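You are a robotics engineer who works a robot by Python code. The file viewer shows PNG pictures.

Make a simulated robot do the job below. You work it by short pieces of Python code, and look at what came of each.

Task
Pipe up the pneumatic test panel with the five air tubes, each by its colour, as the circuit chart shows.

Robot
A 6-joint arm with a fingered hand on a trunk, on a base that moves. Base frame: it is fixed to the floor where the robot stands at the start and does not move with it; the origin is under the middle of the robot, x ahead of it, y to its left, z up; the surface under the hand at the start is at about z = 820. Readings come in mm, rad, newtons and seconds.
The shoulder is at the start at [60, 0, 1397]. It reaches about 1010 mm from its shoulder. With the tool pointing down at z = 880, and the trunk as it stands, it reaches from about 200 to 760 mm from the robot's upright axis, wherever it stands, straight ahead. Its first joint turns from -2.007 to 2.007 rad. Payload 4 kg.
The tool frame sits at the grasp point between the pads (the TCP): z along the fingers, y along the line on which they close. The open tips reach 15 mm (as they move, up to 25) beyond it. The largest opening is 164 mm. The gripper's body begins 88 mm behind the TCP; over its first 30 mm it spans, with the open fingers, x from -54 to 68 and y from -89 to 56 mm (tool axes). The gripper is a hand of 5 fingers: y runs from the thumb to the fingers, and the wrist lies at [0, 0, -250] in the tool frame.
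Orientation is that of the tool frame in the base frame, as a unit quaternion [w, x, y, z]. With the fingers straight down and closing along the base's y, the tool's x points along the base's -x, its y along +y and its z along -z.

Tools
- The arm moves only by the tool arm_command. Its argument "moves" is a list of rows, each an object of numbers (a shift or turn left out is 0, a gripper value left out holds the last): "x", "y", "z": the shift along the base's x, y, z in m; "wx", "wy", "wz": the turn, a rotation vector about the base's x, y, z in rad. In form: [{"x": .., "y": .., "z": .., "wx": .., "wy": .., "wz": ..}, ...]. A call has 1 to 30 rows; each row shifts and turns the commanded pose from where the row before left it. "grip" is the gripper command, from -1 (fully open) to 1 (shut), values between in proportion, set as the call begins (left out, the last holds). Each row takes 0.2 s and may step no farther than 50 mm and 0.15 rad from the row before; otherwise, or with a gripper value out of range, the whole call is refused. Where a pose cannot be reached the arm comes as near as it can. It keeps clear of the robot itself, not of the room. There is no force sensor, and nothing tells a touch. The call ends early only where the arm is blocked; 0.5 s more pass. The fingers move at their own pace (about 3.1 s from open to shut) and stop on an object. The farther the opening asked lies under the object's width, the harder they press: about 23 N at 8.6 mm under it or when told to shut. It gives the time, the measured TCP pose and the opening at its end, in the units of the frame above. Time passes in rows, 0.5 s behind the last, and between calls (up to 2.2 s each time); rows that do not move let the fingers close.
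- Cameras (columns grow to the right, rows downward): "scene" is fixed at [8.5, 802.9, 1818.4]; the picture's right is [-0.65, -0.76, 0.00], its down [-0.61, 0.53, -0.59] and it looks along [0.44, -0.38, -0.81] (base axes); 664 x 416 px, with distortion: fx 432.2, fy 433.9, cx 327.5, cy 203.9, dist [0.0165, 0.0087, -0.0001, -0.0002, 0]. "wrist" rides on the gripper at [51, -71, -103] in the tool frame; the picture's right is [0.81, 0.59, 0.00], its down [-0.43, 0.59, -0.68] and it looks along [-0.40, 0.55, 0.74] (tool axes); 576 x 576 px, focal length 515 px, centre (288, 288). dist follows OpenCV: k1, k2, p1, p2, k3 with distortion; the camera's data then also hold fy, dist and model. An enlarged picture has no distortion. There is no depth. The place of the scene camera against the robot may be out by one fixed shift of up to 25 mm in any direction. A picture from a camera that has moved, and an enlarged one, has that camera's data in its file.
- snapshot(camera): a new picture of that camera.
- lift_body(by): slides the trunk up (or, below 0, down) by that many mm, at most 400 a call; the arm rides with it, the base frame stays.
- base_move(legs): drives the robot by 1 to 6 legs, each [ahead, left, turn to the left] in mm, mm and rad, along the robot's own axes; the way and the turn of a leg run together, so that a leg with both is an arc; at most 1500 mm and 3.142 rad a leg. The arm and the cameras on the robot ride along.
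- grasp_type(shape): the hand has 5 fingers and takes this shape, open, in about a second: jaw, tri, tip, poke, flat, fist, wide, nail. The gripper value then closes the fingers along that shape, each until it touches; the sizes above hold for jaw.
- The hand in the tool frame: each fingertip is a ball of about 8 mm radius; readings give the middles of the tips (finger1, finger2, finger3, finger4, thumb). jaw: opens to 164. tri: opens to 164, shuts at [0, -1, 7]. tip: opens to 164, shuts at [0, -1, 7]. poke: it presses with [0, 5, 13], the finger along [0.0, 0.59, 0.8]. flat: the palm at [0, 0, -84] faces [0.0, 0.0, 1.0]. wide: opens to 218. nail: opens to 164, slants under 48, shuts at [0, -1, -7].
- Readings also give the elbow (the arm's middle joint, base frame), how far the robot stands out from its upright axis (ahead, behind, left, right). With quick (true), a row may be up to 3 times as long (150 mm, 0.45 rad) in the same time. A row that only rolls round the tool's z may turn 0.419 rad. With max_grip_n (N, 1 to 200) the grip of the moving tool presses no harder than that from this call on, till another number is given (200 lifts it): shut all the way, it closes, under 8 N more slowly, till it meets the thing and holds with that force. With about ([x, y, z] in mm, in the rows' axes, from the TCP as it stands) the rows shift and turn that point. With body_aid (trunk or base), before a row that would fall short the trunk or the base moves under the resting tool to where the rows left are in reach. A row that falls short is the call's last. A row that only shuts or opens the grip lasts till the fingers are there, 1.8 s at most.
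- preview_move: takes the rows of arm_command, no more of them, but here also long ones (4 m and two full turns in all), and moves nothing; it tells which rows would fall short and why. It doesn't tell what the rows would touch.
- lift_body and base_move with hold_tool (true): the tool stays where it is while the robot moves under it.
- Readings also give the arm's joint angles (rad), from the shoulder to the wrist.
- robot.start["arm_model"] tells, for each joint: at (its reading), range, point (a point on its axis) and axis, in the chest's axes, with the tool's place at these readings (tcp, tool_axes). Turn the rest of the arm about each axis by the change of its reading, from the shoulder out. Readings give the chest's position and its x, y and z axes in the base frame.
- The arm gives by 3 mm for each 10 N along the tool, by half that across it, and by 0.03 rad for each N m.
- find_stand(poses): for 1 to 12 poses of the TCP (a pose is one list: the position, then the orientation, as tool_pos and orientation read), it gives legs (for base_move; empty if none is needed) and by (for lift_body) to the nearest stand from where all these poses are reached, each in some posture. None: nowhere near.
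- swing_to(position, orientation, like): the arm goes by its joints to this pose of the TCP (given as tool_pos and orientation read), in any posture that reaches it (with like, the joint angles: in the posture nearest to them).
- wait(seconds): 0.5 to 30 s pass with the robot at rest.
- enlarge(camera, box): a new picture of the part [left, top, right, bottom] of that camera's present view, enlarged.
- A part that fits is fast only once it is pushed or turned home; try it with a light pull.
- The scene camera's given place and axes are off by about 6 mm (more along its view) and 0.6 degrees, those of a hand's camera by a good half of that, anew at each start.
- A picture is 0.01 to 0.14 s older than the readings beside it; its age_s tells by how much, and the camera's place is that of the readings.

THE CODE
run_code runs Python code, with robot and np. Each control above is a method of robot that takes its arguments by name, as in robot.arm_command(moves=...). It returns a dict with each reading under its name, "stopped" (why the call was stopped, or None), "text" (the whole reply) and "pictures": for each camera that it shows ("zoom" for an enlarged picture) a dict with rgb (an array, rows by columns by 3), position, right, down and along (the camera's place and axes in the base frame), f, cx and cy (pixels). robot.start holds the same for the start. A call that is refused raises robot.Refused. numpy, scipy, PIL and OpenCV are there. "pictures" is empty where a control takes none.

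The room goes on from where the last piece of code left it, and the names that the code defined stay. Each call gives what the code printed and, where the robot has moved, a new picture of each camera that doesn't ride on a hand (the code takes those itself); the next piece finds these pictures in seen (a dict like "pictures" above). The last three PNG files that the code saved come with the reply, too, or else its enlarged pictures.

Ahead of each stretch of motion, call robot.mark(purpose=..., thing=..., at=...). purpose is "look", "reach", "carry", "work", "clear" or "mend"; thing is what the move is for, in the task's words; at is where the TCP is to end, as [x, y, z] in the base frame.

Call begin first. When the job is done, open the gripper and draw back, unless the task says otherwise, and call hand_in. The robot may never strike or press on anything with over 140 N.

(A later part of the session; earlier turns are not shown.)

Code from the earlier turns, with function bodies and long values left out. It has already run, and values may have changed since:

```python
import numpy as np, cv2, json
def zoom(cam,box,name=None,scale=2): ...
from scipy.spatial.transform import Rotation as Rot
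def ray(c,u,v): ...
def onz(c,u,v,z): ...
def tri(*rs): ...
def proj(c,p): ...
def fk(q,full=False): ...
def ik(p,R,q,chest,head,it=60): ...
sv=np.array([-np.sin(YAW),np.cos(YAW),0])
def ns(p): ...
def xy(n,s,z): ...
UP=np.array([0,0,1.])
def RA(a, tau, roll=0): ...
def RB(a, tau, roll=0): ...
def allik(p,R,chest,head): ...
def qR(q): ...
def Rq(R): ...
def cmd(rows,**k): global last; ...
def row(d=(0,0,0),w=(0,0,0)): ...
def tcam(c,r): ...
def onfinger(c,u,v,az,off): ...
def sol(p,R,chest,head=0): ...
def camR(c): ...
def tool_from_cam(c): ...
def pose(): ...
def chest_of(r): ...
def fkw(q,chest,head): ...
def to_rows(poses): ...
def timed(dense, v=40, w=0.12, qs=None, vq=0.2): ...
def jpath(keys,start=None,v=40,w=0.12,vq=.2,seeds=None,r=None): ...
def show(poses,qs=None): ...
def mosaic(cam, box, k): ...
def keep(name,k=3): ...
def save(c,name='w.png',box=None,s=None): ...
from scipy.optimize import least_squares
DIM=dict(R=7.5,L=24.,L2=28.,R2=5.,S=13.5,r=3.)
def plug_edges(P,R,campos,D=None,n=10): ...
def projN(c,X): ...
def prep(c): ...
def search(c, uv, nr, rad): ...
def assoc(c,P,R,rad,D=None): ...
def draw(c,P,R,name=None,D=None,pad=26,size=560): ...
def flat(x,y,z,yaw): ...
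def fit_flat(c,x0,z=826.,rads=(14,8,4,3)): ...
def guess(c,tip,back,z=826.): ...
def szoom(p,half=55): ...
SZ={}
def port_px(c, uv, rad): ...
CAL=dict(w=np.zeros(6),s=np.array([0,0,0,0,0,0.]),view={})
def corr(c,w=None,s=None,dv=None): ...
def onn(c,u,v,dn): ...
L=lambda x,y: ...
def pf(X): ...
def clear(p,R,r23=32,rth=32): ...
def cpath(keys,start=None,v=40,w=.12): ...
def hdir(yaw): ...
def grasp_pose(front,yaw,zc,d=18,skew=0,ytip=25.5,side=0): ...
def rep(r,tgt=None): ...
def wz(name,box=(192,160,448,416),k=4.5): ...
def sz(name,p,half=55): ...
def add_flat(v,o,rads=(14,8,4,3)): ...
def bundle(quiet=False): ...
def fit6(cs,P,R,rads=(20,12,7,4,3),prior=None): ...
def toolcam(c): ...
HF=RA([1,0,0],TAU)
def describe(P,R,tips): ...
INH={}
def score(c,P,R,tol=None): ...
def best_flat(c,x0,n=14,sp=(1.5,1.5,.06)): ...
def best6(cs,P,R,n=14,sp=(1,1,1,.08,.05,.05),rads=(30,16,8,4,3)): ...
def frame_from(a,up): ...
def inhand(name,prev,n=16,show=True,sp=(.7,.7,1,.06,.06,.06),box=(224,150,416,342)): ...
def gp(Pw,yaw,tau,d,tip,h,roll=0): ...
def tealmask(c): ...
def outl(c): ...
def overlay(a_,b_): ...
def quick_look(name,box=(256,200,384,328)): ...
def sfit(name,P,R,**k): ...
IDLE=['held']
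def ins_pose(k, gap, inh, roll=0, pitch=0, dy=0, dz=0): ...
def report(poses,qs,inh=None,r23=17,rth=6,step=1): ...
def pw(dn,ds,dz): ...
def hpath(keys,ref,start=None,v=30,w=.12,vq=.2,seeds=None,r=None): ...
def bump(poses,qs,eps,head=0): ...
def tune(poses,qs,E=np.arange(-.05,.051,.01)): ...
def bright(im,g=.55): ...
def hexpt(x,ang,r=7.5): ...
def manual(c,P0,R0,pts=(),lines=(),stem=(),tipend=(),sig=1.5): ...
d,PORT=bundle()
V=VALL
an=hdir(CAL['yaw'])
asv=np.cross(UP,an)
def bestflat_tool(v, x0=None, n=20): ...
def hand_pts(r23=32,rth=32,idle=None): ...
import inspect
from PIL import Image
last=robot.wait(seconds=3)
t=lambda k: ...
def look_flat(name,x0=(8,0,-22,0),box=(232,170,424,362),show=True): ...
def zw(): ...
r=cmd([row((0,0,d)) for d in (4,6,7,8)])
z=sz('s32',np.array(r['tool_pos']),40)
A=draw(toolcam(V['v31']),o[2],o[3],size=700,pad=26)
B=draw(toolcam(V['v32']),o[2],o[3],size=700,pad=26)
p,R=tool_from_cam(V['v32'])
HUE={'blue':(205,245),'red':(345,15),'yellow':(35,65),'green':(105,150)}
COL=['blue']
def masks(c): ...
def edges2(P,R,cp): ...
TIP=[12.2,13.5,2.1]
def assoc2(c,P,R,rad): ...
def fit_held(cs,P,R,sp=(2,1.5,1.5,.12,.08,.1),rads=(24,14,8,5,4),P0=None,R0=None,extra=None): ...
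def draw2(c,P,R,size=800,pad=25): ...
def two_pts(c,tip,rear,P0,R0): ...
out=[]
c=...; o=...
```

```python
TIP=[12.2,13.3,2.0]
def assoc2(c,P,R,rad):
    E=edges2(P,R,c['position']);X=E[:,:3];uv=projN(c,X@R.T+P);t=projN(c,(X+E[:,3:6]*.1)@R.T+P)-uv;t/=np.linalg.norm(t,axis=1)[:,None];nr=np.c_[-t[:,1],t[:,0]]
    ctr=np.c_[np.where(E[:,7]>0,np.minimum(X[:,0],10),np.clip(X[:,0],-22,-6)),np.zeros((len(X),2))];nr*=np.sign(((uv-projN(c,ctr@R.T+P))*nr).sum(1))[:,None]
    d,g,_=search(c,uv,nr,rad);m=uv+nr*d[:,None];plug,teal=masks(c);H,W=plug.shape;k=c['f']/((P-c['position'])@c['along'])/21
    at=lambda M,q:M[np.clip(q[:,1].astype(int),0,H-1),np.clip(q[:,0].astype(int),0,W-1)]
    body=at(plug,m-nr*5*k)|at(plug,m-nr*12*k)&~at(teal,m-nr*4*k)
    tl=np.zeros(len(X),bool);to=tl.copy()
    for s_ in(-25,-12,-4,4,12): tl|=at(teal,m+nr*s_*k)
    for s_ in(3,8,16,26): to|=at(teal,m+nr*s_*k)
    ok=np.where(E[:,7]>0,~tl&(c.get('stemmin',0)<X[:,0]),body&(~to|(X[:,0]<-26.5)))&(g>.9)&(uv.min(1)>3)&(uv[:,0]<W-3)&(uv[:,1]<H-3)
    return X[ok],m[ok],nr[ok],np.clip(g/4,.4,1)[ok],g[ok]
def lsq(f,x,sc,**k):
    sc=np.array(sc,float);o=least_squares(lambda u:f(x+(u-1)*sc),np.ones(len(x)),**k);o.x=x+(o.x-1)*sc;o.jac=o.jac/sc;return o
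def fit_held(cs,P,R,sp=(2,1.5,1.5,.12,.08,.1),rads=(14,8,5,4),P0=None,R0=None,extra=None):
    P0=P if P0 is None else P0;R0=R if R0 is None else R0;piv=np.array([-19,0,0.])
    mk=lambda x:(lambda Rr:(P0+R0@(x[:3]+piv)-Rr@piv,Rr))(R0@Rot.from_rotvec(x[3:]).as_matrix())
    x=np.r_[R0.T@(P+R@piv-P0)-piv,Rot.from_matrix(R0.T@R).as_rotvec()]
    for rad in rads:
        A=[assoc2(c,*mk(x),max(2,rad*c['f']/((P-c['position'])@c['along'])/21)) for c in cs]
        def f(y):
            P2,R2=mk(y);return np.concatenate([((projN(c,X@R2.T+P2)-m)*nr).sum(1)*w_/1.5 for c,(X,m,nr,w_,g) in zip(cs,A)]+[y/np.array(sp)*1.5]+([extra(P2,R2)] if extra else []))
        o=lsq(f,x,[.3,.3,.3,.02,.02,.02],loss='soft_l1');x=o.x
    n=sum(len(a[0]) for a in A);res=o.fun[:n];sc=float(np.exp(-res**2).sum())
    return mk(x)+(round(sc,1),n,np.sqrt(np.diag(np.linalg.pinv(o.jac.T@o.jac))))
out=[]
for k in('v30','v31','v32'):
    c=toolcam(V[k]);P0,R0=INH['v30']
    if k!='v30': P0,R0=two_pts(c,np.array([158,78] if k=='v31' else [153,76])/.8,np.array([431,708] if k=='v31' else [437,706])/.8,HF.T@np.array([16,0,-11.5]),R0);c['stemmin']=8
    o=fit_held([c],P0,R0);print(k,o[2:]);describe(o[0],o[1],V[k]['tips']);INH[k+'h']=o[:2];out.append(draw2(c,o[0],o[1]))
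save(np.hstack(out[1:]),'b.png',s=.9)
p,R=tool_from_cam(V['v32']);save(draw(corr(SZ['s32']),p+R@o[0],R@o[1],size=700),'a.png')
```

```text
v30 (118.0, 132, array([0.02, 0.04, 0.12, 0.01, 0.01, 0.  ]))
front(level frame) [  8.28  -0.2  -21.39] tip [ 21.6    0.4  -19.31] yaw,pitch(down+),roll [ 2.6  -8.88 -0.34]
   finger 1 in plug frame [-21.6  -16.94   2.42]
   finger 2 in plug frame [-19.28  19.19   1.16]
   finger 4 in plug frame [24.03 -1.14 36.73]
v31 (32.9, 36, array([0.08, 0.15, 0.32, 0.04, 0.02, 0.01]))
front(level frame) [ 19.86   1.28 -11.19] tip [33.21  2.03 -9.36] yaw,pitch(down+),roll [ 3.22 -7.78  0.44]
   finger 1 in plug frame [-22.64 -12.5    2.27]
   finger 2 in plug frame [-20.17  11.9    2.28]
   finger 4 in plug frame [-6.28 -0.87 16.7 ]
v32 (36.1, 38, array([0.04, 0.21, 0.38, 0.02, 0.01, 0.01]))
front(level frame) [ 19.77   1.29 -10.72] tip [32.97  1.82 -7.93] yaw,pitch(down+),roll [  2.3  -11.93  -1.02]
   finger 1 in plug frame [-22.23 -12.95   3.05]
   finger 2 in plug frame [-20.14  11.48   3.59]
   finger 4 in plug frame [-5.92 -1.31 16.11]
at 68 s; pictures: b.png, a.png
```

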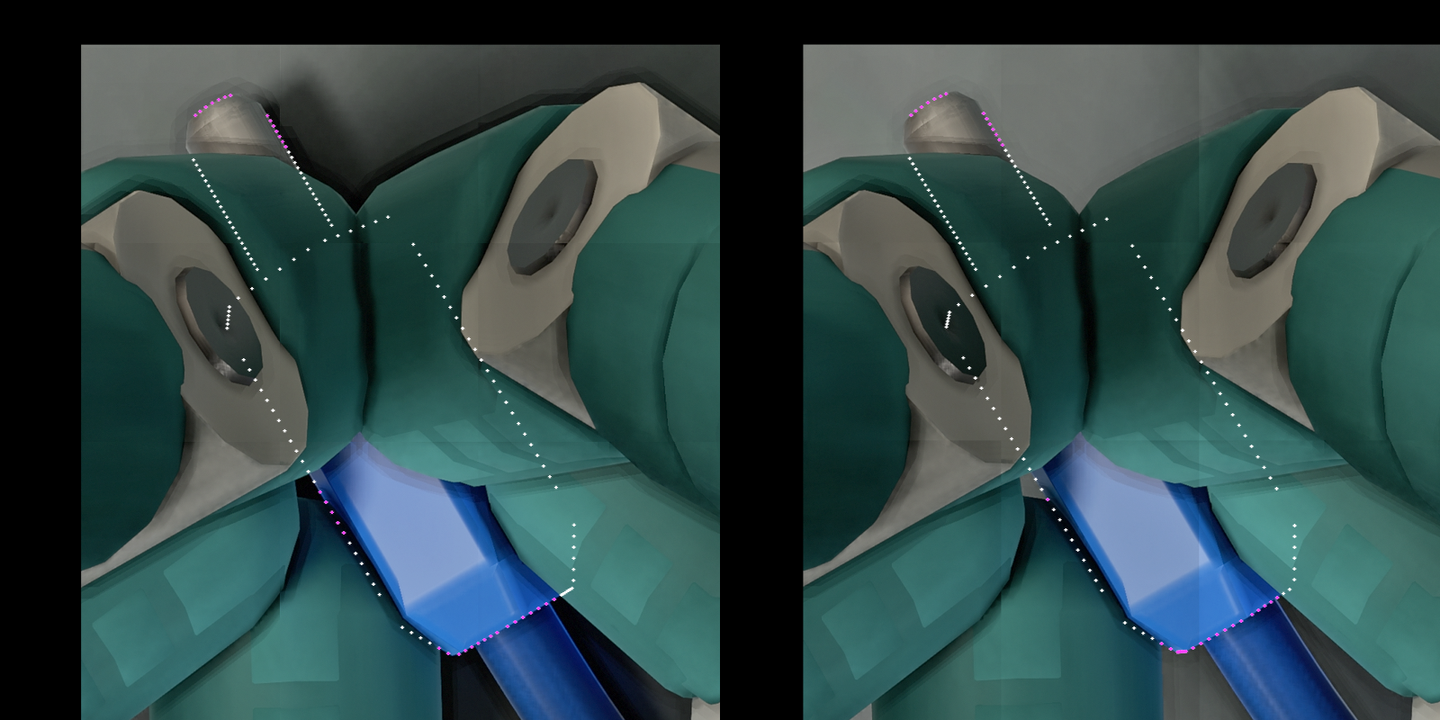

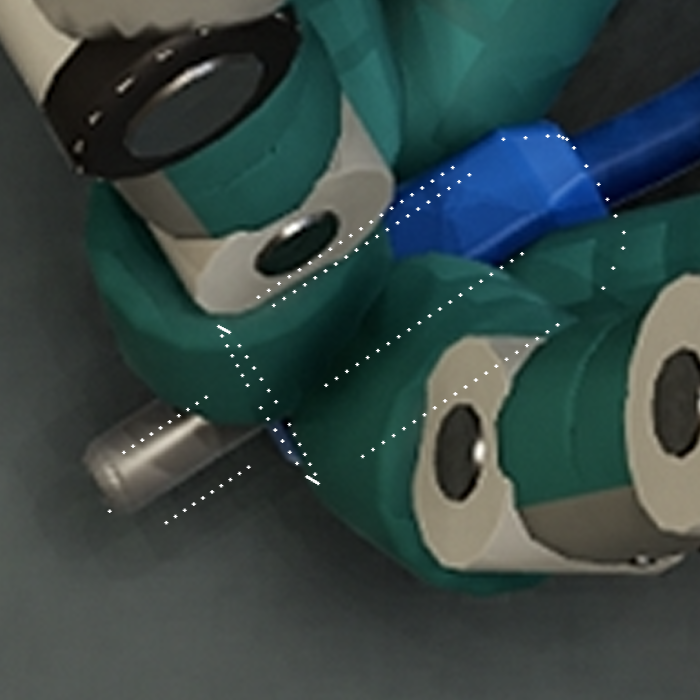

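```python
def mkinh(front,yaw,pitch,roll=0): return HF.T@np.array(front,float),HF.T@Rot.from_euler('ZYX',[yaw,pitch,roll],degrees=True).as_matrix()
inh=mkinh((19.8,1.3,-11),2.7,-10)
chest,head=chest_of(last);IDLE[0]='jaw'
for gap in(10,0,-13.5):
    P_=ins_pose('S1',gap,inh);print(gap,clear(*P_,16,11),sol(*P_,chest))
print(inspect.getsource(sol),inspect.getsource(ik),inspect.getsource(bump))
p,R=pose();print(pf(p+R@inh[0]),last['joint angles'])
```

```text
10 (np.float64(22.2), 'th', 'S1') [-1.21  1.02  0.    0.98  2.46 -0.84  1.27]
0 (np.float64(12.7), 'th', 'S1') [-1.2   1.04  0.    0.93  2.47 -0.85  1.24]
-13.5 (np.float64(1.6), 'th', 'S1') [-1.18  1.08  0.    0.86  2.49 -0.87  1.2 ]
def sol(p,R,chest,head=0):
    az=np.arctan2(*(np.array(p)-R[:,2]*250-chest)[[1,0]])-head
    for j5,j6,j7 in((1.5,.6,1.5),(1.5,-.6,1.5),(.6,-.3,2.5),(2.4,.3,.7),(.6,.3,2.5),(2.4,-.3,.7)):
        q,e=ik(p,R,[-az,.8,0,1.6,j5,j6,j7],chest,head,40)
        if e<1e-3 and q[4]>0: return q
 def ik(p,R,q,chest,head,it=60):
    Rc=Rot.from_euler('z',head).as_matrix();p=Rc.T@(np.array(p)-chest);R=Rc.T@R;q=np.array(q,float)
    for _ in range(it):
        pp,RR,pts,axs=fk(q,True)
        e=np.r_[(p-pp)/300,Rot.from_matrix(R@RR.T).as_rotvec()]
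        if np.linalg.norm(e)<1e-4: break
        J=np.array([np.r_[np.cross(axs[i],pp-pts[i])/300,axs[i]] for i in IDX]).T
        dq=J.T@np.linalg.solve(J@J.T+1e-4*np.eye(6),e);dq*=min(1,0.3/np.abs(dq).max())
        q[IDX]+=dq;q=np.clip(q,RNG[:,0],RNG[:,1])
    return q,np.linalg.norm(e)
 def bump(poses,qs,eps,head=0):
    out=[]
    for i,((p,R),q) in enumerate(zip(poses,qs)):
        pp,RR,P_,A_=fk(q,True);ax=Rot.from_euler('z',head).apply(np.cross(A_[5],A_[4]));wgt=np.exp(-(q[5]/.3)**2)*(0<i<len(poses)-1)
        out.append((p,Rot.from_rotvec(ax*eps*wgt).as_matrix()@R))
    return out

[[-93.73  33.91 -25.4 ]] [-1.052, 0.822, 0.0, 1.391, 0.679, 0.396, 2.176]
at 68 s; pictures: none, as the robot has not moved
```

```python
tipref=inh[0]+inh[1][:,0]*13.5
goal=ins_pose('S1',10,inh);qg=sol(*goal,chest);print(pf(p+R@tipref))
poses,qs=hpath([pw(-48,22,-9),goal],tipref,seeds=[None,qg],v=20,w=.11,vq=.2)
report(poses,qs,inh,16,11);ps=tune(poses,qs,np.arange(-.02,.021,.004))
```

```text
[[-88.01  46.14 -25.36]]
0 [-94.  34. -25.] [65. -0.  1.] [-1.05  0.83  1.38  0.67  0.4   2.19] 59.3 f1 S1
1 [-92.  33. -25.] [64. -1.  1.] [-1.05  0.83  1.4   0.71  0.37  2.17] 59.7 f1 S1
2 [-90.  31. -24.] [61. -3.  1.] [-1.05  0.82  1.43  0.79  0.32  2.13] 59.8 f1 S2
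3 [-86.  29. -22.] [57. -5.  1.] [-1.06  0.8   1.47  0.89  0.25  2.07] 59.7 f1 S2
4 [-81.  26. -20.] [53. -7.  1.] [-1.07  0.79  1.51  1.02  0.16  2.01] 60.5 f1 S2
5 [-77.  24. -18.] [49. -9.  1.] [-1.09  0.78  1.54  1.15  0.07  1.94] 61.5 f1 S2
6 [-69.  20. -15.] [ 41. -11.  -1.] [-1.13  0.78  1.55  1.35 -0.07  1.84] 60.5 f1 S1
7 [-63.  17. -13.] [ 36. -11.  -2.] [-1.16  0.79  1.54  1.5  -0.17  1.76] 59.1 f1 S1
8 [-58.  14. -11.] [ 31. -11.  -3.] [-1.18  0.81  1.5   1.65 -0.27  1.69] 56.6 f1 S1
9 [-52.  12.  -9.] [ 25. -11.  -3.] [-1.21  0.83  1.45  1.79 -0.37  1.61] 52.0 th S1
10 [-46.   9.  -7.] [ 20. -10.  -3.] [-1.22  0.86  1.38  1.93 -0.47  1.54] 46.5 th S1
11 [-41.   7.  -6.] [14. -9. -3.] [-1.23  0.89  1.3   2.07 -0.57  1.47] 40.6 th S1
12 [-35.   5.  -4.] [ 9. -6. -2.] [-1.23  0.93  1.2   2.2  -0.66  1.4 ] 34.5 th S1
13 [-29.   2.  -2.] [ 4. -4. -1.] [-1.23  0.97  1.1   2.33 -0.75  1.34] 28.5 th S1
14 [-25.   1.  -1.] [ 1. -1. -1.] [-1.22  1.    1.02  2.41 -0.81  1.29] 24.3 th S1
15 [-24.  -0.   0.] [-0.  0.  0.] [-1.21  1.02  0.98  2.46 -0.84  1.27] 22.2 th S1
ok eps [-0.008, -0.004, 0.0]
at 68 s; pictures: scene
```

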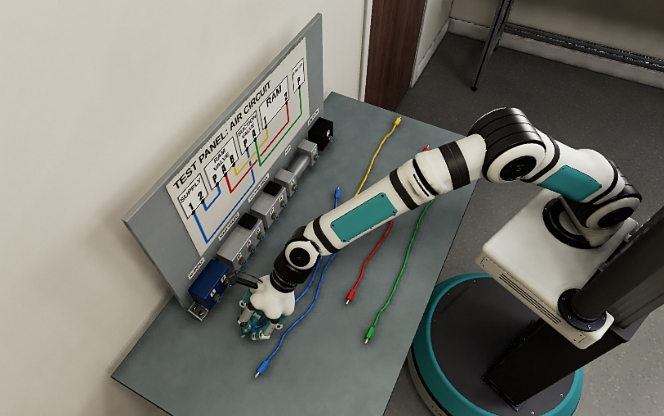

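```python
robot.mark(purpose='carry',thing='blue tube to Supply 1',at=goal[0].tolist())
r=cmd(to_rows(ps));rep(r,goal);print(r['fingertips'])
c=wz('v33',(192,100,416,356),5);save(c,'a.png',s=.85)
z=sz('s33',PORT['S1'],55);save(z,'b.png',s=1.5)
```

```text
t 71.5 stop None tcp [684.15 488.79 888.6 ] cam-tcp [684.04 486.29 890.97] w 11.7 q [-1.211, 1.007, 0.0, 0.986, 2.449, -0.838, 1.276]
 tips [11.1, 9.3, 5.8] [-11.1, 10.0, 7.6] [0.1, -10.1, 5.2]
 err [0.79 0.22 0.28] rot(mrad) [-5.73 -1.25  2.06]
[[10.2, -2.6, 5.0], [11.1, 9.3, 5.8], [-11.1, 10.0, 7.6], [-10.7, -4.1, 4.5], [0.1, -10.1, 5.2]]
at 74 s; pictures: scene, a.png, b.png
```

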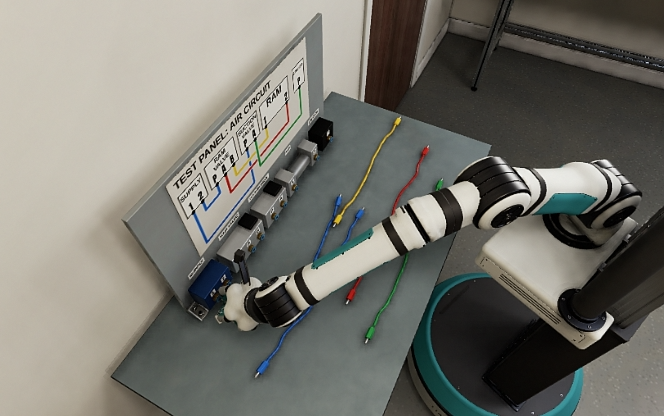

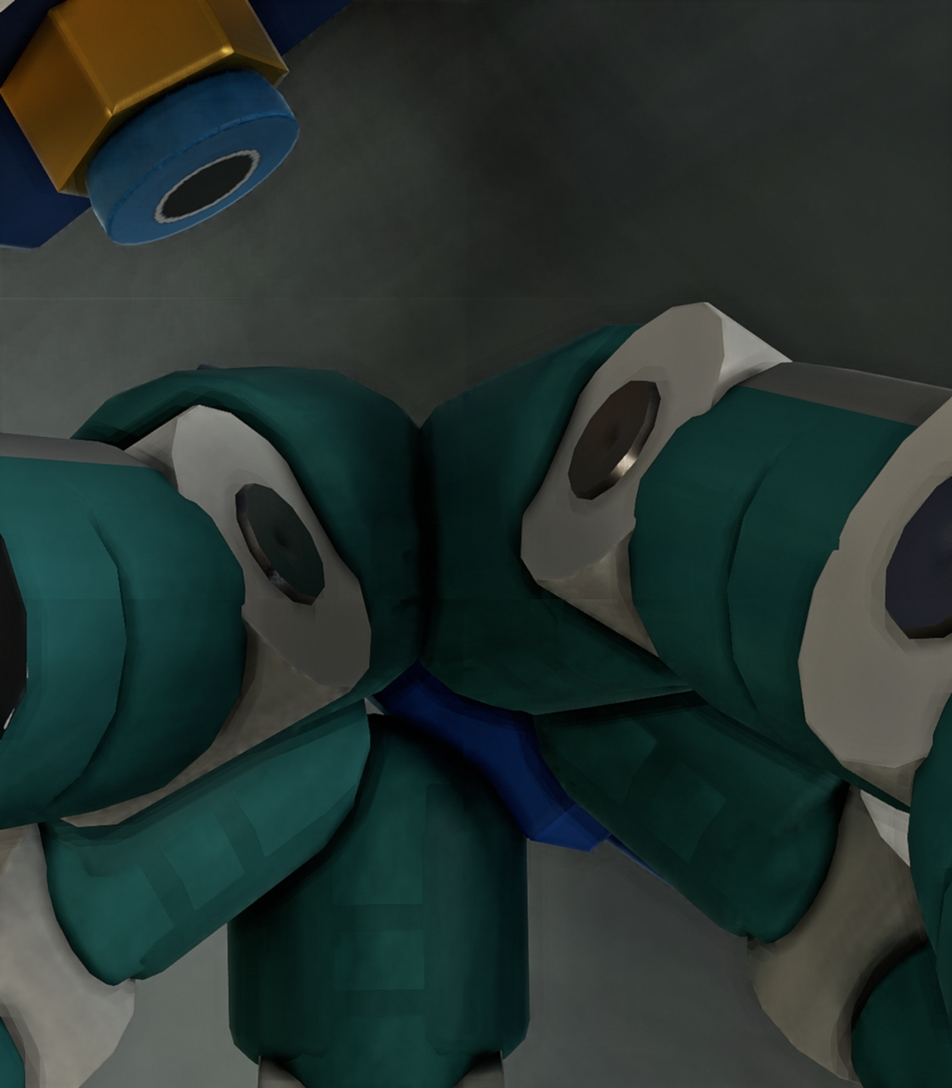

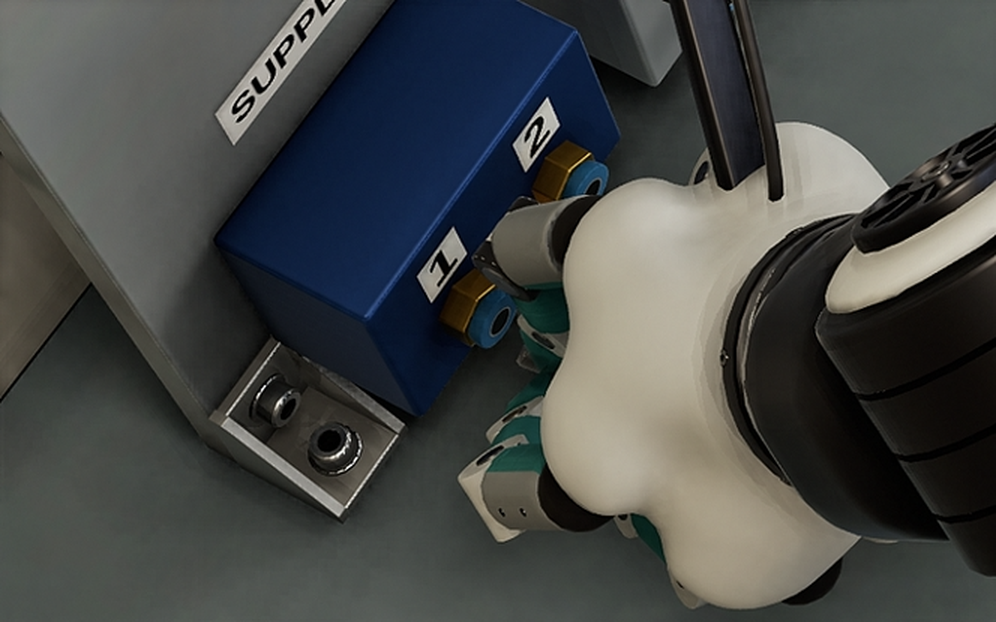

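```python
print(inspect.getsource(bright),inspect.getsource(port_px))
def grid(c,box,s,name,step=20,gam=.6):
    l,t,r_,b=box;im=Image.fromarray((255*(c['rgb'][t:b,l:r_]/255.)**gam).astype(np.uint8)).resize((int((r_-l)*s),int((b-t)*s)),Image.BICUBIC);im=np.array(im)
    for x in range(-(-l//step)*step,r_,step): cv2.line(im,(int((x-l)*s),0),(int((x-l)*s),8),(255,255,0),1);cv2.putText(im,str(x),(int((x-l)*s)-12,20),0,.4,(255,255,0),1)
    for y in range(-(-t//step)*step,b,step): cv2.line(im,(0,int((y-t)*s)),(8,int((y-t)*s)),(255,255,0),1);cv2.putText(im,str(y),(10,int((y-t)*s)+4),0,.4,(255,255,0),1)
    if name: Image.fromarray(im).save(name)
    return im
grid(V['v33'],(420,740,820,1080),2.5,'a.png',50,.5)
grid(V['v33'],(100,140,400,480),3,'b.png',50,.5)
z=sz('s33',PORT['S1']-an*6+asv*4,28);grid(z,(182,100,482,320),3.3,'c.png',20,.6);print(z['f'])
```

```text
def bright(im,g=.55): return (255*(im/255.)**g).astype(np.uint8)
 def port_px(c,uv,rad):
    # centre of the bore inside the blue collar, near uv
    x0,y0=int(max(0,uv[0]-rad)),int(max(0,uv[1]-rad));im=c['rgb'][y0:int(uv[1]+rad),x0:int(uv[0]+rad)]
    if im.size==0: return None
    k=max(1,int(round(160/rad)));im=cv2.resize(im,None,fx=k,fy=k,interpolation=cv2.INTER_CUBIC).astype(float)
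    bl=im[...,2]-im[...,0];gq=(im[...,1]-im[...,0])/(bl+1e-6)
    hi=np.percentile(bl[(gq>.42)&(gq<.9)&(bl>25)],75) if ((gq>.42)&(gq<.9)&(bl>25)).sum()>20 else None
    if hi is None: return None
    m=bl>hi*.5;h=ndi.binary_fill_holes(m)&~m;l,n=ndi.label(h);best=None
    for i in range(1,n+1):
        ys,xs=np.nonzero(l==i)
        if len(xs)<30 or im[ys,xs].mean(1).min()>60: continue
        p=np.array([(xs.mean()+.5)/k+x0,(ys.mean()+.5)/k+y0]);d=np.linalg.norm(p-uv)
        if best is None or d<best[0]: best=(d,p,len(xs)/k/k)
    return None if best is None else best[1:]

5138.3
at 76 s; pictures: a.png, b.png, c.png
```

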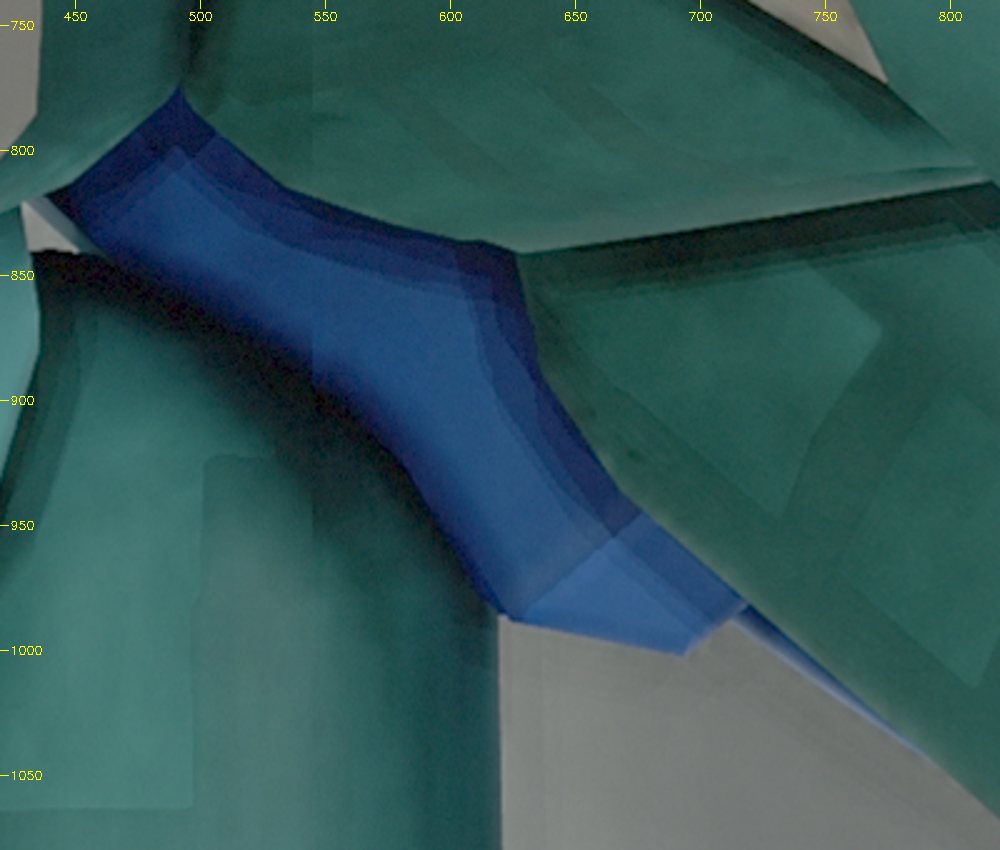

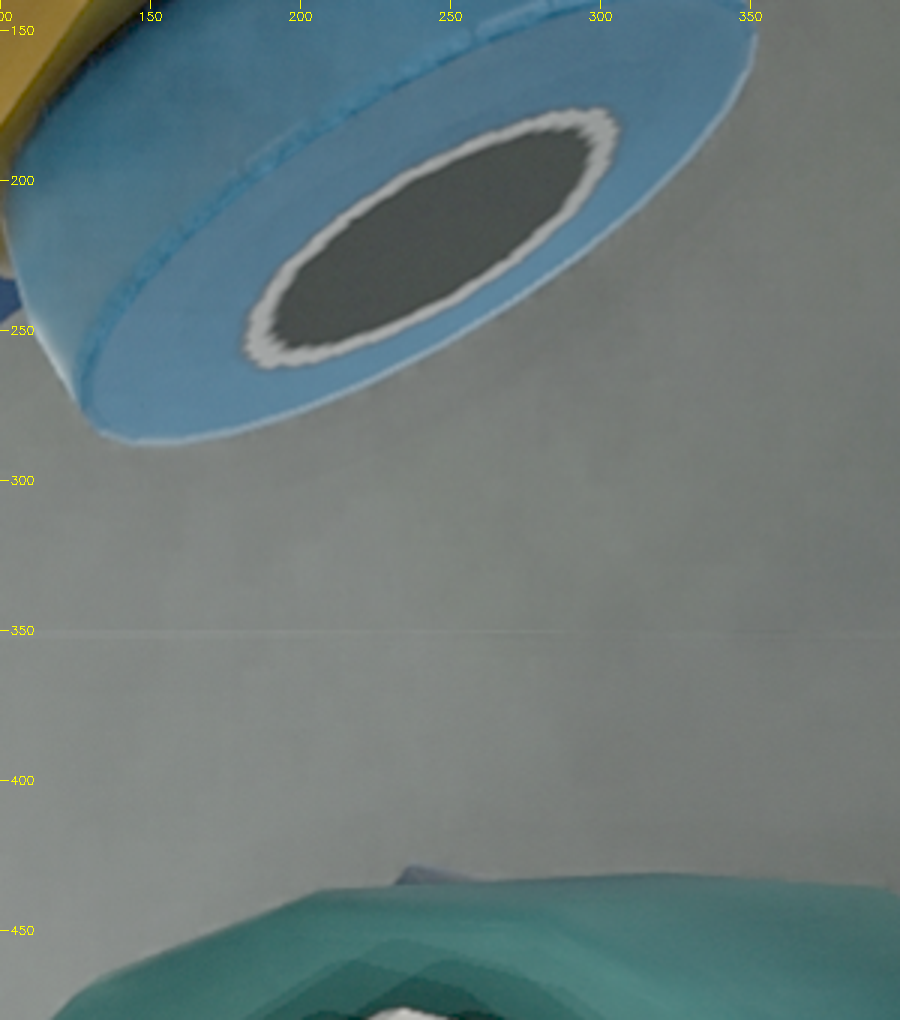

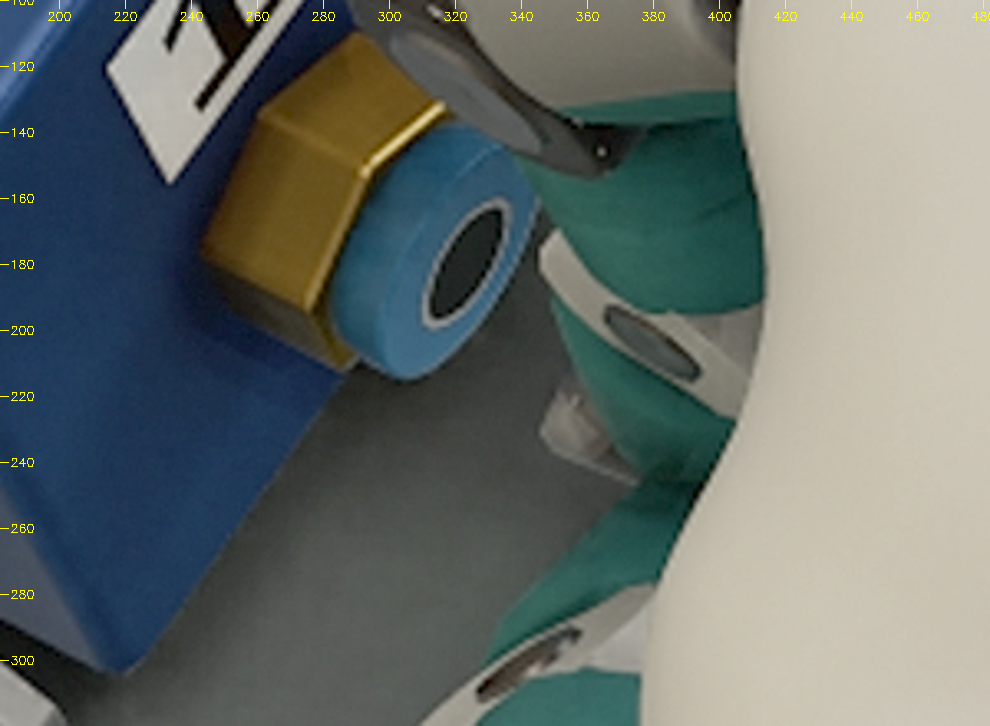

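```python
def anchor(c,k,uv):
    # calibrated camera, shifted across its view so that port k falls on uv
    d=corr(c);o,dr=ray(d,*uv);X=PORT[k];d['position']=X-dr*((X-o)@dr);return d,d['position']-o
def pr_plug(P,R,k):
    tip=P+R[:,0]*13.5;e=Rot.from_matrix(R).as_euler('ZYX',degrees=True);e[0]-=np.degrees(CAL['yaw'])
    print('tip rel port (in,left,up)',(pf(tip)[0]-pf(PORT[k])[0]).round(1),'yaw(left+),pitch(down+),roll',e.round(1))
def sil_stem(c,P,R,sg,x):
    cc=R.T@(c['position']-P);a0=np.arctan2(cc[2],cc[1]);da=np.arccos(3/np.hypot(cc[1],cc[2]));return np.array([x,3*np.cos(a0+sg*da),3*np.sin(a0+sg*da)])
def obs_res(c,P,R,O):
    pr=lambda X:projN(c,np.atleast_2d(X)@R.T+P);o=[]
    for it in O:
        if it[0]=='p': o+=list((pr(it[1])[0]-it[2])/it[3])
        else:
            A,B=(it[1] if it[0]=='l' else (sil_stem(c,P,R,it[1],0),sil_stem(c,P,R,it[1],12)));a,b=pr(A)[0],pr(B)[0];t=(b-a)/np.linalg.norm(b-a)
            o+=[(t[0]*(u[1]-a[1])-t[1]*(u[0]-a[0]))/it[3] for u in it[2]]
    return np.array(o)
def joint(cw,Ow,cs,Os,P0,R0,tool,tips,sp=(4,3,3,.25,.25,.3),h=(4,2.5)):
    piv=np.array([-19,0,0.]);mk=lambda x:(lambda Rr:(P0+R0@(x[:3]+piv)-Rr@piv,Rr))(R0@Rot.from_rotvec(x[3:6]).as_matrix())
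    los=PORT[KEY[0]]-cw['position'];los/=np.linalg.norm(los);mid=tool[0]+tool[1]@(np.array(tips[1])+np.array(tips[2]))/2
    def f(x):
        P,R=mk(x);c2=dict(cw);c2['position']=cw['position']+los*x[6];m=R.T@(mid+los*x[6]-P)
        return np.r_[obs_res(c2,P,R,Ow),obs_res(cs,P,R,Os) if Os else [],x[:6]/np.array(sp),x[6]/1.,m[1]/1.,(m[2]-h[0])/h[1]]
    o=lsq(f,np.zeros(7),[.3,.3,.3,.02,.02,.02,.3]);P,R=mk(o.x);C=np.linalg.pinv(o.jac.T@o.jac)
    print('res',o.fun.round(1));print('sd',np.sqrt(np.diag(C)).round(2),'dlos',o.x[6].round(2));return P,R,los*o.x[6]
KEY=['S1']
cw,dw=anchor(V['v33'],'S1',(244,219.5));cs,ds_=anchor(SZ['s33'],'S1',(324,179.7));print('shifts',pf(PORT['S1']+dw),pf(PORT['S1']+ds_))
p,R=tool_from_cam(V['v33']);p=p+dw
Ow=[('p',np.array([13.3,0,0]),(209,457),7),('p',hexpt(-28,60,5),(695,1002),2.5),('p',hexpt(-24,60),(623,986),4),('l',(hexpt(-28,60,5),hexpt(-28,120,5)),[(714,987)],1.5),('l',(hexpt(-24,60),hexpt(-24,120)),[(672,950)],3)]
Os=[('p',np.array([13.3,0,0]),(352,224.5),1.5),('s',-1,[(352,237.5),(374,247)],.8)]
P,Rp,dl=joint(cw,Ow,cs,Os,p+R@inh[0],R@inh[1]@Rot.from_euler('ZY',[.2,-.1]).as_matrix(),(p,R),V['v33']['tips']);pr_plug(P,Rp,'S1');INH['v33']=(R.T@(P-p-dl),R.T@Rp);describe(*INH['v33'],V['v33']['tips'])
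save(np.hstack([draw2(toolcam(V['v33']),*INH['v33'],size=700),draw(cs,P,Rp,size=700)]),'a.png',s=1)
```

```text
shifts [[-0.93  0.55 -0.13]] [[-0.09  0.12 -0.07]]
res [ 1.1  0.1  0.3  0.2  0.4  0.5 -0.3  0.4 -1.4 -2.9  1.3  0.   0.   1.  -0.5 -0.7 -0.8 -0.  -1.1 -0.6  1.6]
sd [0.24 0.41 0.85 0.11 0.03 0.01 0.78] dlos -1.14
tip rel port (in,left,up) [-12.    6.2   6.9] yaw(left+),pitch(down+),roll [ 11.9 -17.6 -10.2]
front(level frame) [18.69  4.39 -9.83] tip [30.27  7.54 -3.65] yaw,pitch(down+),roll [ 15.22 -27.25 -12.12]
   finger 1 in plug frame [-21.88 -11.43   8.01]
   finger 2 in plug frame [-16.77  10.26   7.98]
   finger 4 in plug frame [-1.65 -5.59 15.4 ]
at 76 s; pictures: a.png
```

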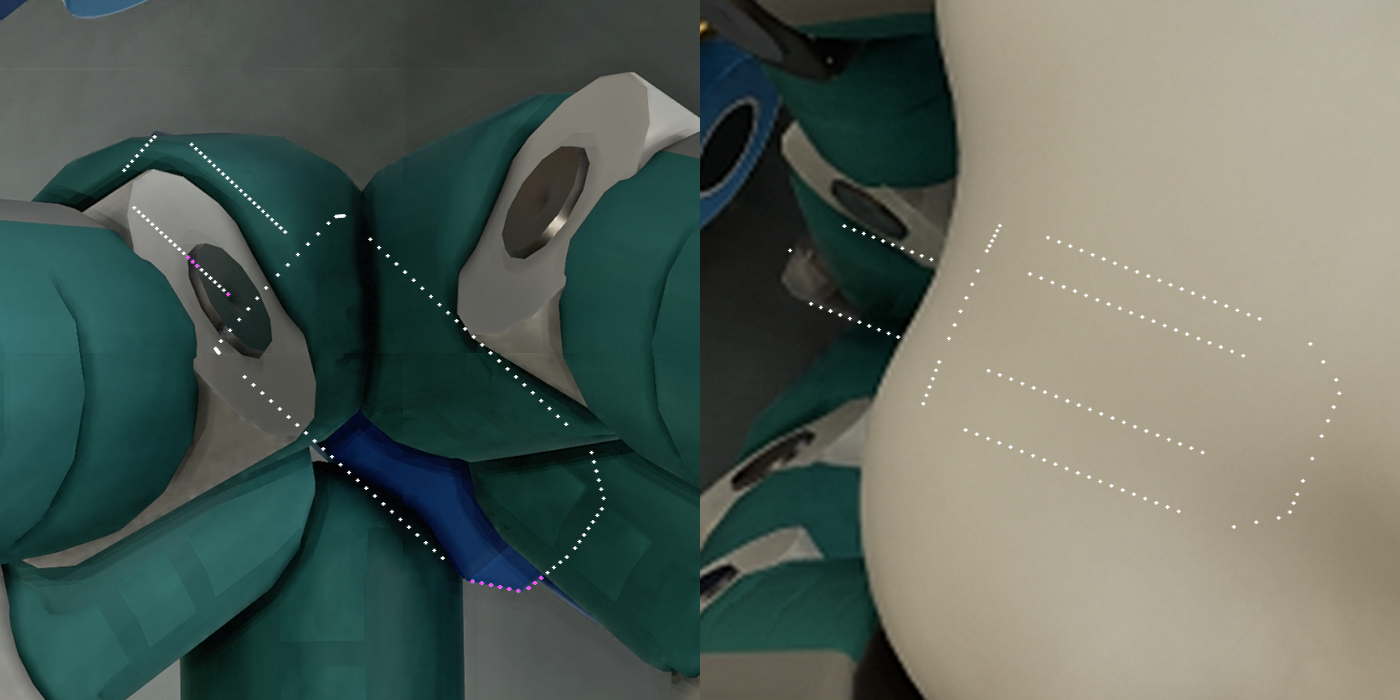

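```python
def align(P,Rp,k,gap,fy=1.,fp=1.,dy=0,dz=0,roll=0,start=None):
    # tool pose that brings the measured tip to gap mm before port k and takes out shares of yaw and pitch
    p,R=start or pose();tip=P+Rp[:,0]*13.5;a=Rp[:,0];yaw=np.arctan2(a@asv,a@an);pit=np.arcsin(a[2])
    D=Rot.from_rotvec(-an*roll).as_matrix()@Rot.from_rotvec(asv*pit*fp+0*UP).as_matrix()@Rot.from_rotvec(-UP*yaw*fy).as_matrix()
    return PORT[k]-an*gap+asv*dy+UP*dz+D@(p-tip),D@R
p0,R0=pose();Pm=P-dl-dw   # in the frame of the pose reading
for fy,fp in((1,1),(1,.7),(.8,.5)):
  for gap in(4,-13.5):
    g=align(Pm,Rp,'S1',gap,fy,fp);g=(g[0]-dl-dw,g[1]);q,e=ik(*g,last['joint angles'],chest,head);print(fy,fp,gap,q.round(2),round(e,4),clear(*g,15,10),'tau',np.degrees(np.arccos(-g[1][2,2])).round(0))
```

```text
1 1 4 [-1.16  1.29  0.    0.39  2.8  -1.3   1.06] 0.0885 (np.float64(10.3), 'th', 'S1') tau 21.0
1 1 -13.5 [-1.14  1.29  0.    0.39  2.8  -1.29  1.04] 0.1078 (np.float64(-5.3), 'th', 'box0') tau 21.0
1 0.7 4 [-1.18  1.3   0.    0.39  2.72 -1.3   1.12] 0.0314 (np.float64(11.3), 'th', 'S1') tau 26.0
1 0.7 -13.5 [-1.16  1.3   0.    0.39  2.73 -1.29  1.1 ] 0.0735 (np.float64(-3.1), 'th', 'S1') tau 26.0
0.8 0.5 4 [-1.19  1.27  0.    0.46  2.67 -1.21  1.14] 0.0 (np.float64(11.9), 'th', 'S1') tau 29.0
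0.8 0.5 -13.5 [-1.17  1.53  0.    0.03  2.7  -1.4   1.02] 0.0212 (np.float64(-3.5), 'th', 'S1') tau 29.0
at 78 s; pictures: none, as the robot has not moved
```

```python
ch2=chest+sv*110
for gap in(4,-13.5):
    g=align(Pm,Rp,'S1',gap,1,.7);q,e=ik(*g,last['joint angles'],ch2,head);print(q.round(2),e)
robot.mark(purpose='carry',thing='blue tube to Supply 1',at=p0.tolist())
last=robot.base_move(legs=[[float(sv[0]*110),float(sv[1]*110),0]],hold_tool=True);print(last['text']);rep(last,(p0,R0))
def views(name,k,box=(192,100,416,356)):
    c=wz(name,box,5);z=sz(name,PORT[k]-an*6,28);KEY[0]=k;return c,z
c,z=views('v34','S1');save(bright(c['rgb'],.7),'a.png',s=.85);grid(z,(182,100,482,320),3.3,'b.png',20,.6)
```

```text
[-1.07  0.95  0.    1.04  2.67 -0.99  1.15] 2.718030586473471e-06
[-1.05  1.    0.    0.94  2.68 -1.02  1.12] 6.211056057522507e-06
t: 81.2
tool_pos: [453.1, 707.1, 889.8]
orientation: [-0.255, 0.771, -0.551, 0.192]
grip_width: 11.7
shape: jaw
fingertips: [[10.2, -2.6, 5.0], [11.1, 9.3, 5.8], [-11.1, 10.0, 7.6], [-10.7, -4.1, 4.5], [0.2, -10.8, 4.9]]
joint angles: [-1.093, 0.77, 0.0, 1.415, 2.327, -0.627, 1.36]
elbow: [149.7, 345.9, 1290.5]
trunk travel left (down, up): [-595.0, 395.0]
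robot x, y, heading: [-43.8, 103.9, 0.005]
stands out: [523.0, 343.0, 656.0, 308.0]
chest position: [-41.0, 106.3, 1065.7]
chest axes: [[1.0, -0.001, -0.0009], [0.001, 1.0, -0.003], [0.0009, 0.003, 1.0]]
t 81.2 stop None tcp [684.25 486.91 889.8 ] cam-tcp [685.78 485.53 891.73] w 11.7 q [-1.093, 0.77, 0.0, 1.415, 2.327, -0.627, 1.36]
 tips [11.1, 9.3, 5.8] [-11.1, 10.0, 7.6] [0.2, -10.8, 4.9]
 err [ 1.59 -0.78  0.55] rot(mrad) [ 0.5  -2.32 -0.36]
at 81 s; pictures: scene, a.png, b.png
```

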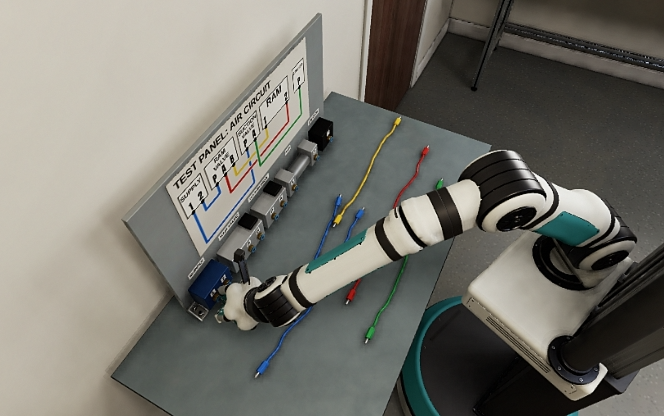

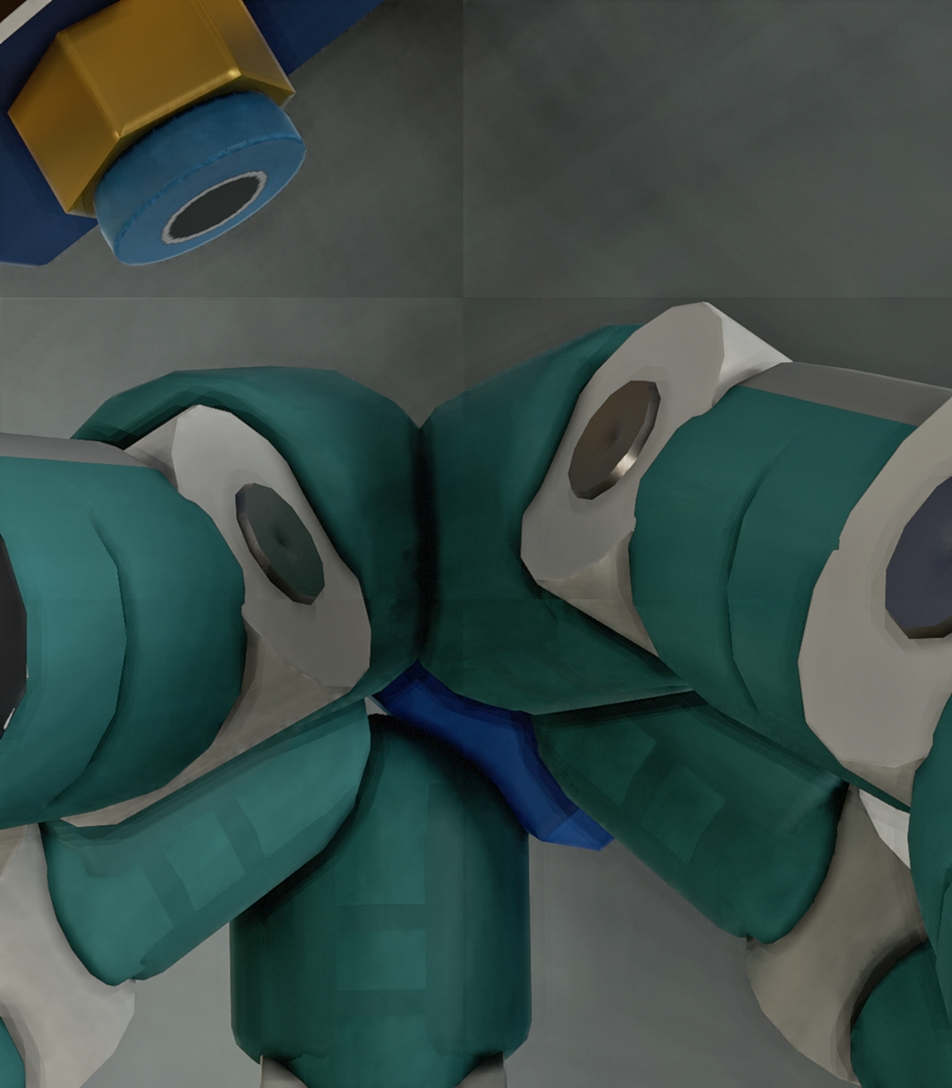

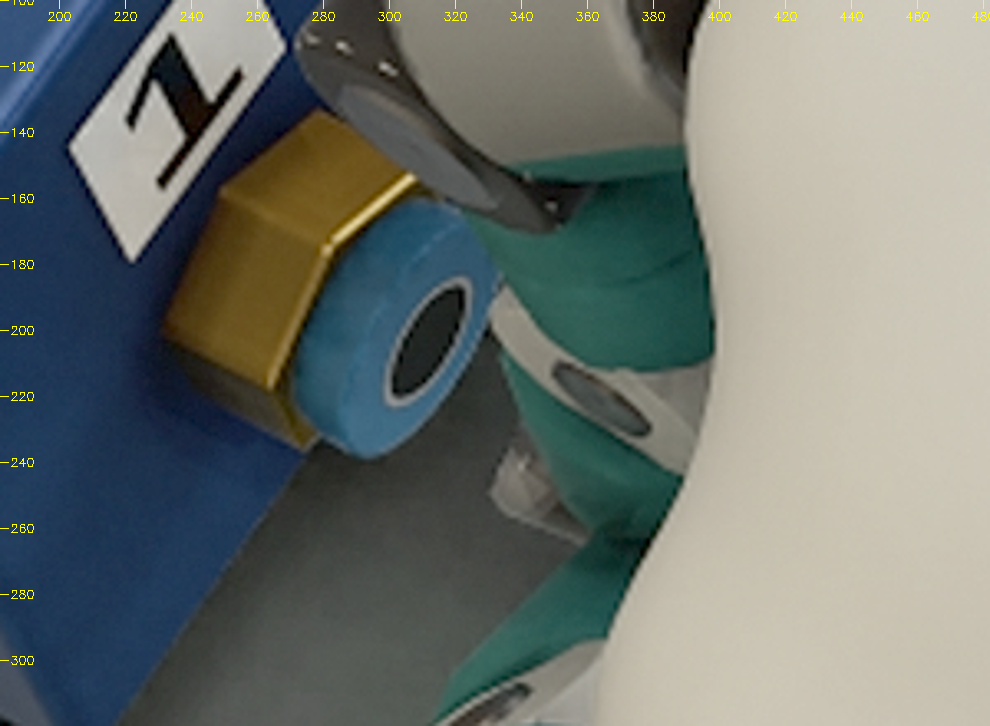

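```python
def bore_px(c,k):
    cc=corr(c);uv=projN(cc,PORT[k][None])[0];s=cc['f']/((PORT[k]-cc['position'])@cc['along']);o=port_px(c,uv,10*s);return None if o is None else o[0]
def hand_at(name,k,uv=None):
    # true tool pose of that picture (anchored on the port) and its offset from the reading
    c=V[name];uv=bore_px(c,k) if uv is None else uv;cw,dw=anchor(c,k,uv);p,R=tool_from_cam(c);print('bore px',np.round(uv,1),'offset',pf(PORT['S1']+dw)[0].round(1));return p+dw,R,dw,cw
def go(g,dw=0,v=12,w=.07,**k):
    ps=cpath([(g[0]-dw,g[1])],v=v,w=w);return cmd(to_rows(ps),**k)
p,R,dw,cw=hand_at('v34','S1');inh=(INH['v33'][0],INH['v33'][1]@Rot.from_euler('ZY',[1,0],degrees=True).as_matrix())
pr_plug(p+R@inh[0],R@inh[1],'S1')
g=align(p+R@inh[0],R@inh[1],'S1',5,1,.75,start=(p,R))
robot.mark(purpose='carry',thing='blue tube to Supply 1',at=g[0].tolist())
r=go(g,dw);rep(r);print(r['fingertips'])
c,z=views('v35','S1');save(bright(c['rgb'],.7),'a.png',s=.85);grid(z,(182,100,482,320),3.3,'b.png',20,.6)
```

```text
bore px [251.8 243.7] offset [-1.4  0.8 -0.2]
tip rel port (in,left,up) [-10.5   6.3   6.3] yaw(left+),pitch(down+),roll [ 12.9 -17.5 -10.5]
t 82.9 stop None tcp [693.3  486.62 889.5 ] cam-tcp [694.02 485.42 890.56] w 11.7 q [-1.068, 0.944, 0.0, 1.031, 2.679, -1.011, 1.157]
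 tips [11.1, 9.3, 5.8] [-11.1, 10.0, 7.6] [0.2, -10.8, 4.9]
[[10.2, -2.6, 5.0], [11.1, 9.3, 5.8], [-11.1, 10.0, 7.6], [-10.7, -4.1, 4.5], [0.2, -10.8, 4.9]]
at 83 s; pictures: scene, a.png, b.png
```

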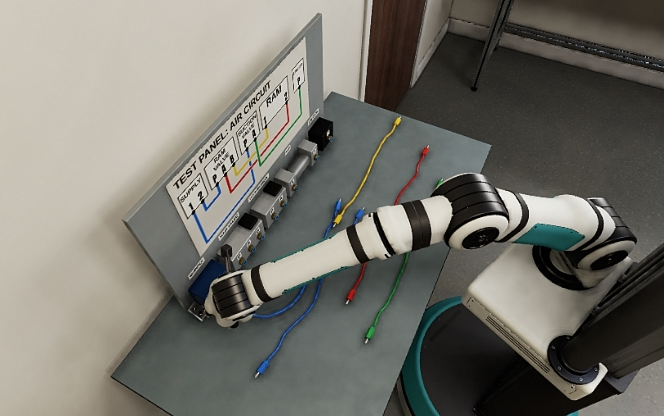

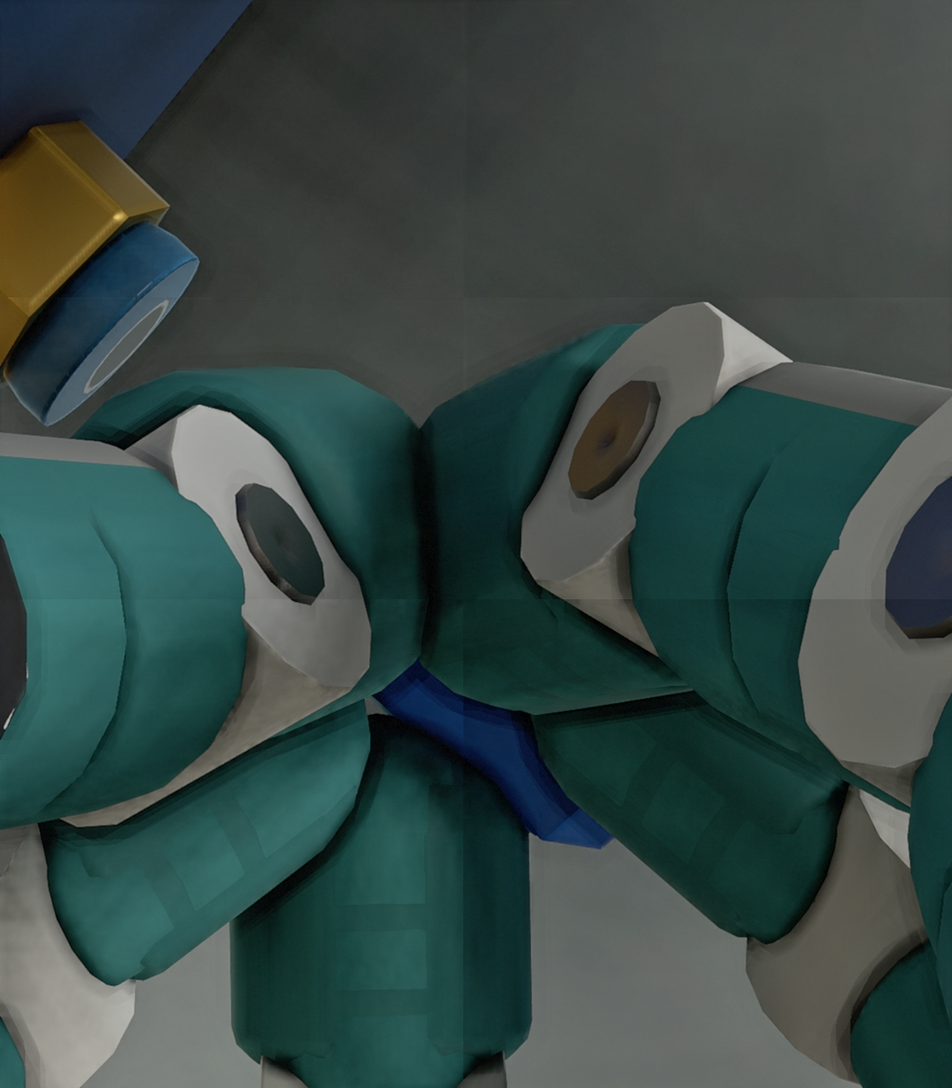

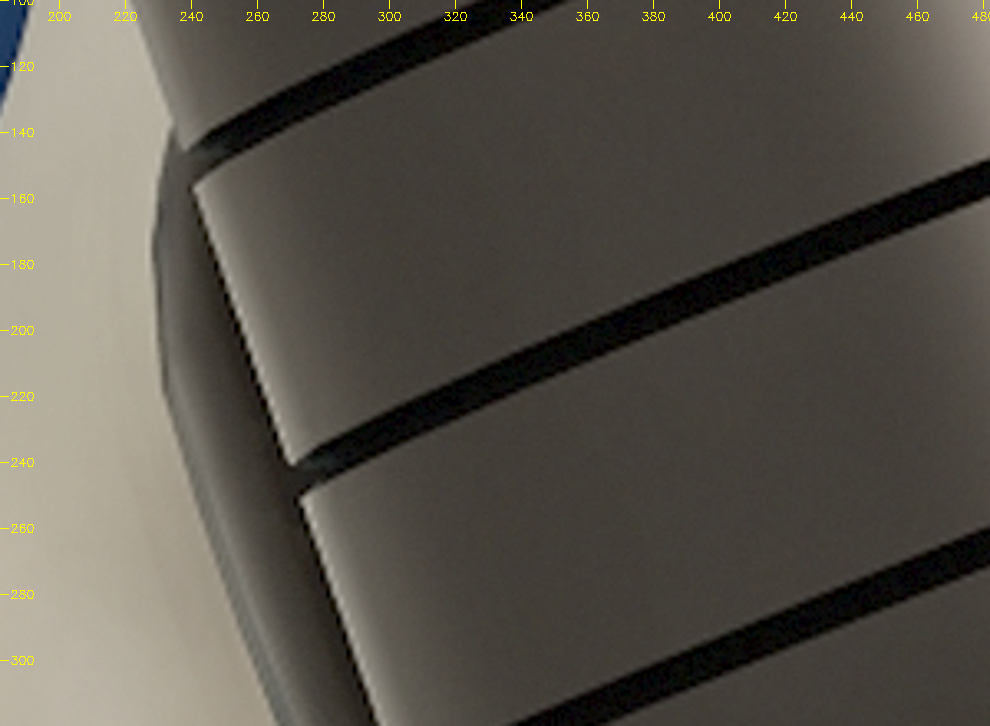

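```python
p,R,dw,cw=hand_at('v35','S1',np.array([126.3,346.5])/.85);pr_plug(p+R@inh[0],R@inh[1],'S1')
g=align(p+R@inh[0],R@inh[1],'S1',1.5,0,0,start=(p,R));g2=(g[0]+an*4.5,g[1])
robot.mark(purpose='work',thing='blue tube into Supply 1',at=g2[0].tolist())
p0,R0=pose();r=cmd([row(g[0]-p),row(an*2.25),row(an*2.25)]);rep(r);print(r['fingertips'],pf(pose()[0])-pf(p0))
c=wz('v36',(176,120,400,344),5);save(bright(c['rgb'],.7),'a.png',s=.85)
```

```text
bore px [148.6 407.6] offset [-1.3  1.2  0.2]
tip rel port (in,left,up) [-4.3 -0.  -1.1] yaw(left+),pitch(down+),roll [  0.2  -4.3 -10.5]
t 83.7 stop None tcp [699.35 487.2  891.4 ] cam-tcp [699.93 486.88 892.93] w 11.7 q [-1.063, 0.962, 0.0, 0.997, 2.686, -1.025, 1.141]
 tips [11.1, 9.3, 5.8] [-10.1, 10.2, 6.3] [-0.7, -10.1, 5.1]
[[10.2, -2.6, 5.0], [11.1, 9.3, 5.8], [-10.1, 10.2, 6.3], [-10.8, -3.2, 3.6], [-0.7, -10.1, 5.1]] [[5.89 1.54 2.36]]
at 84 s; pictures: scene, a.png
```

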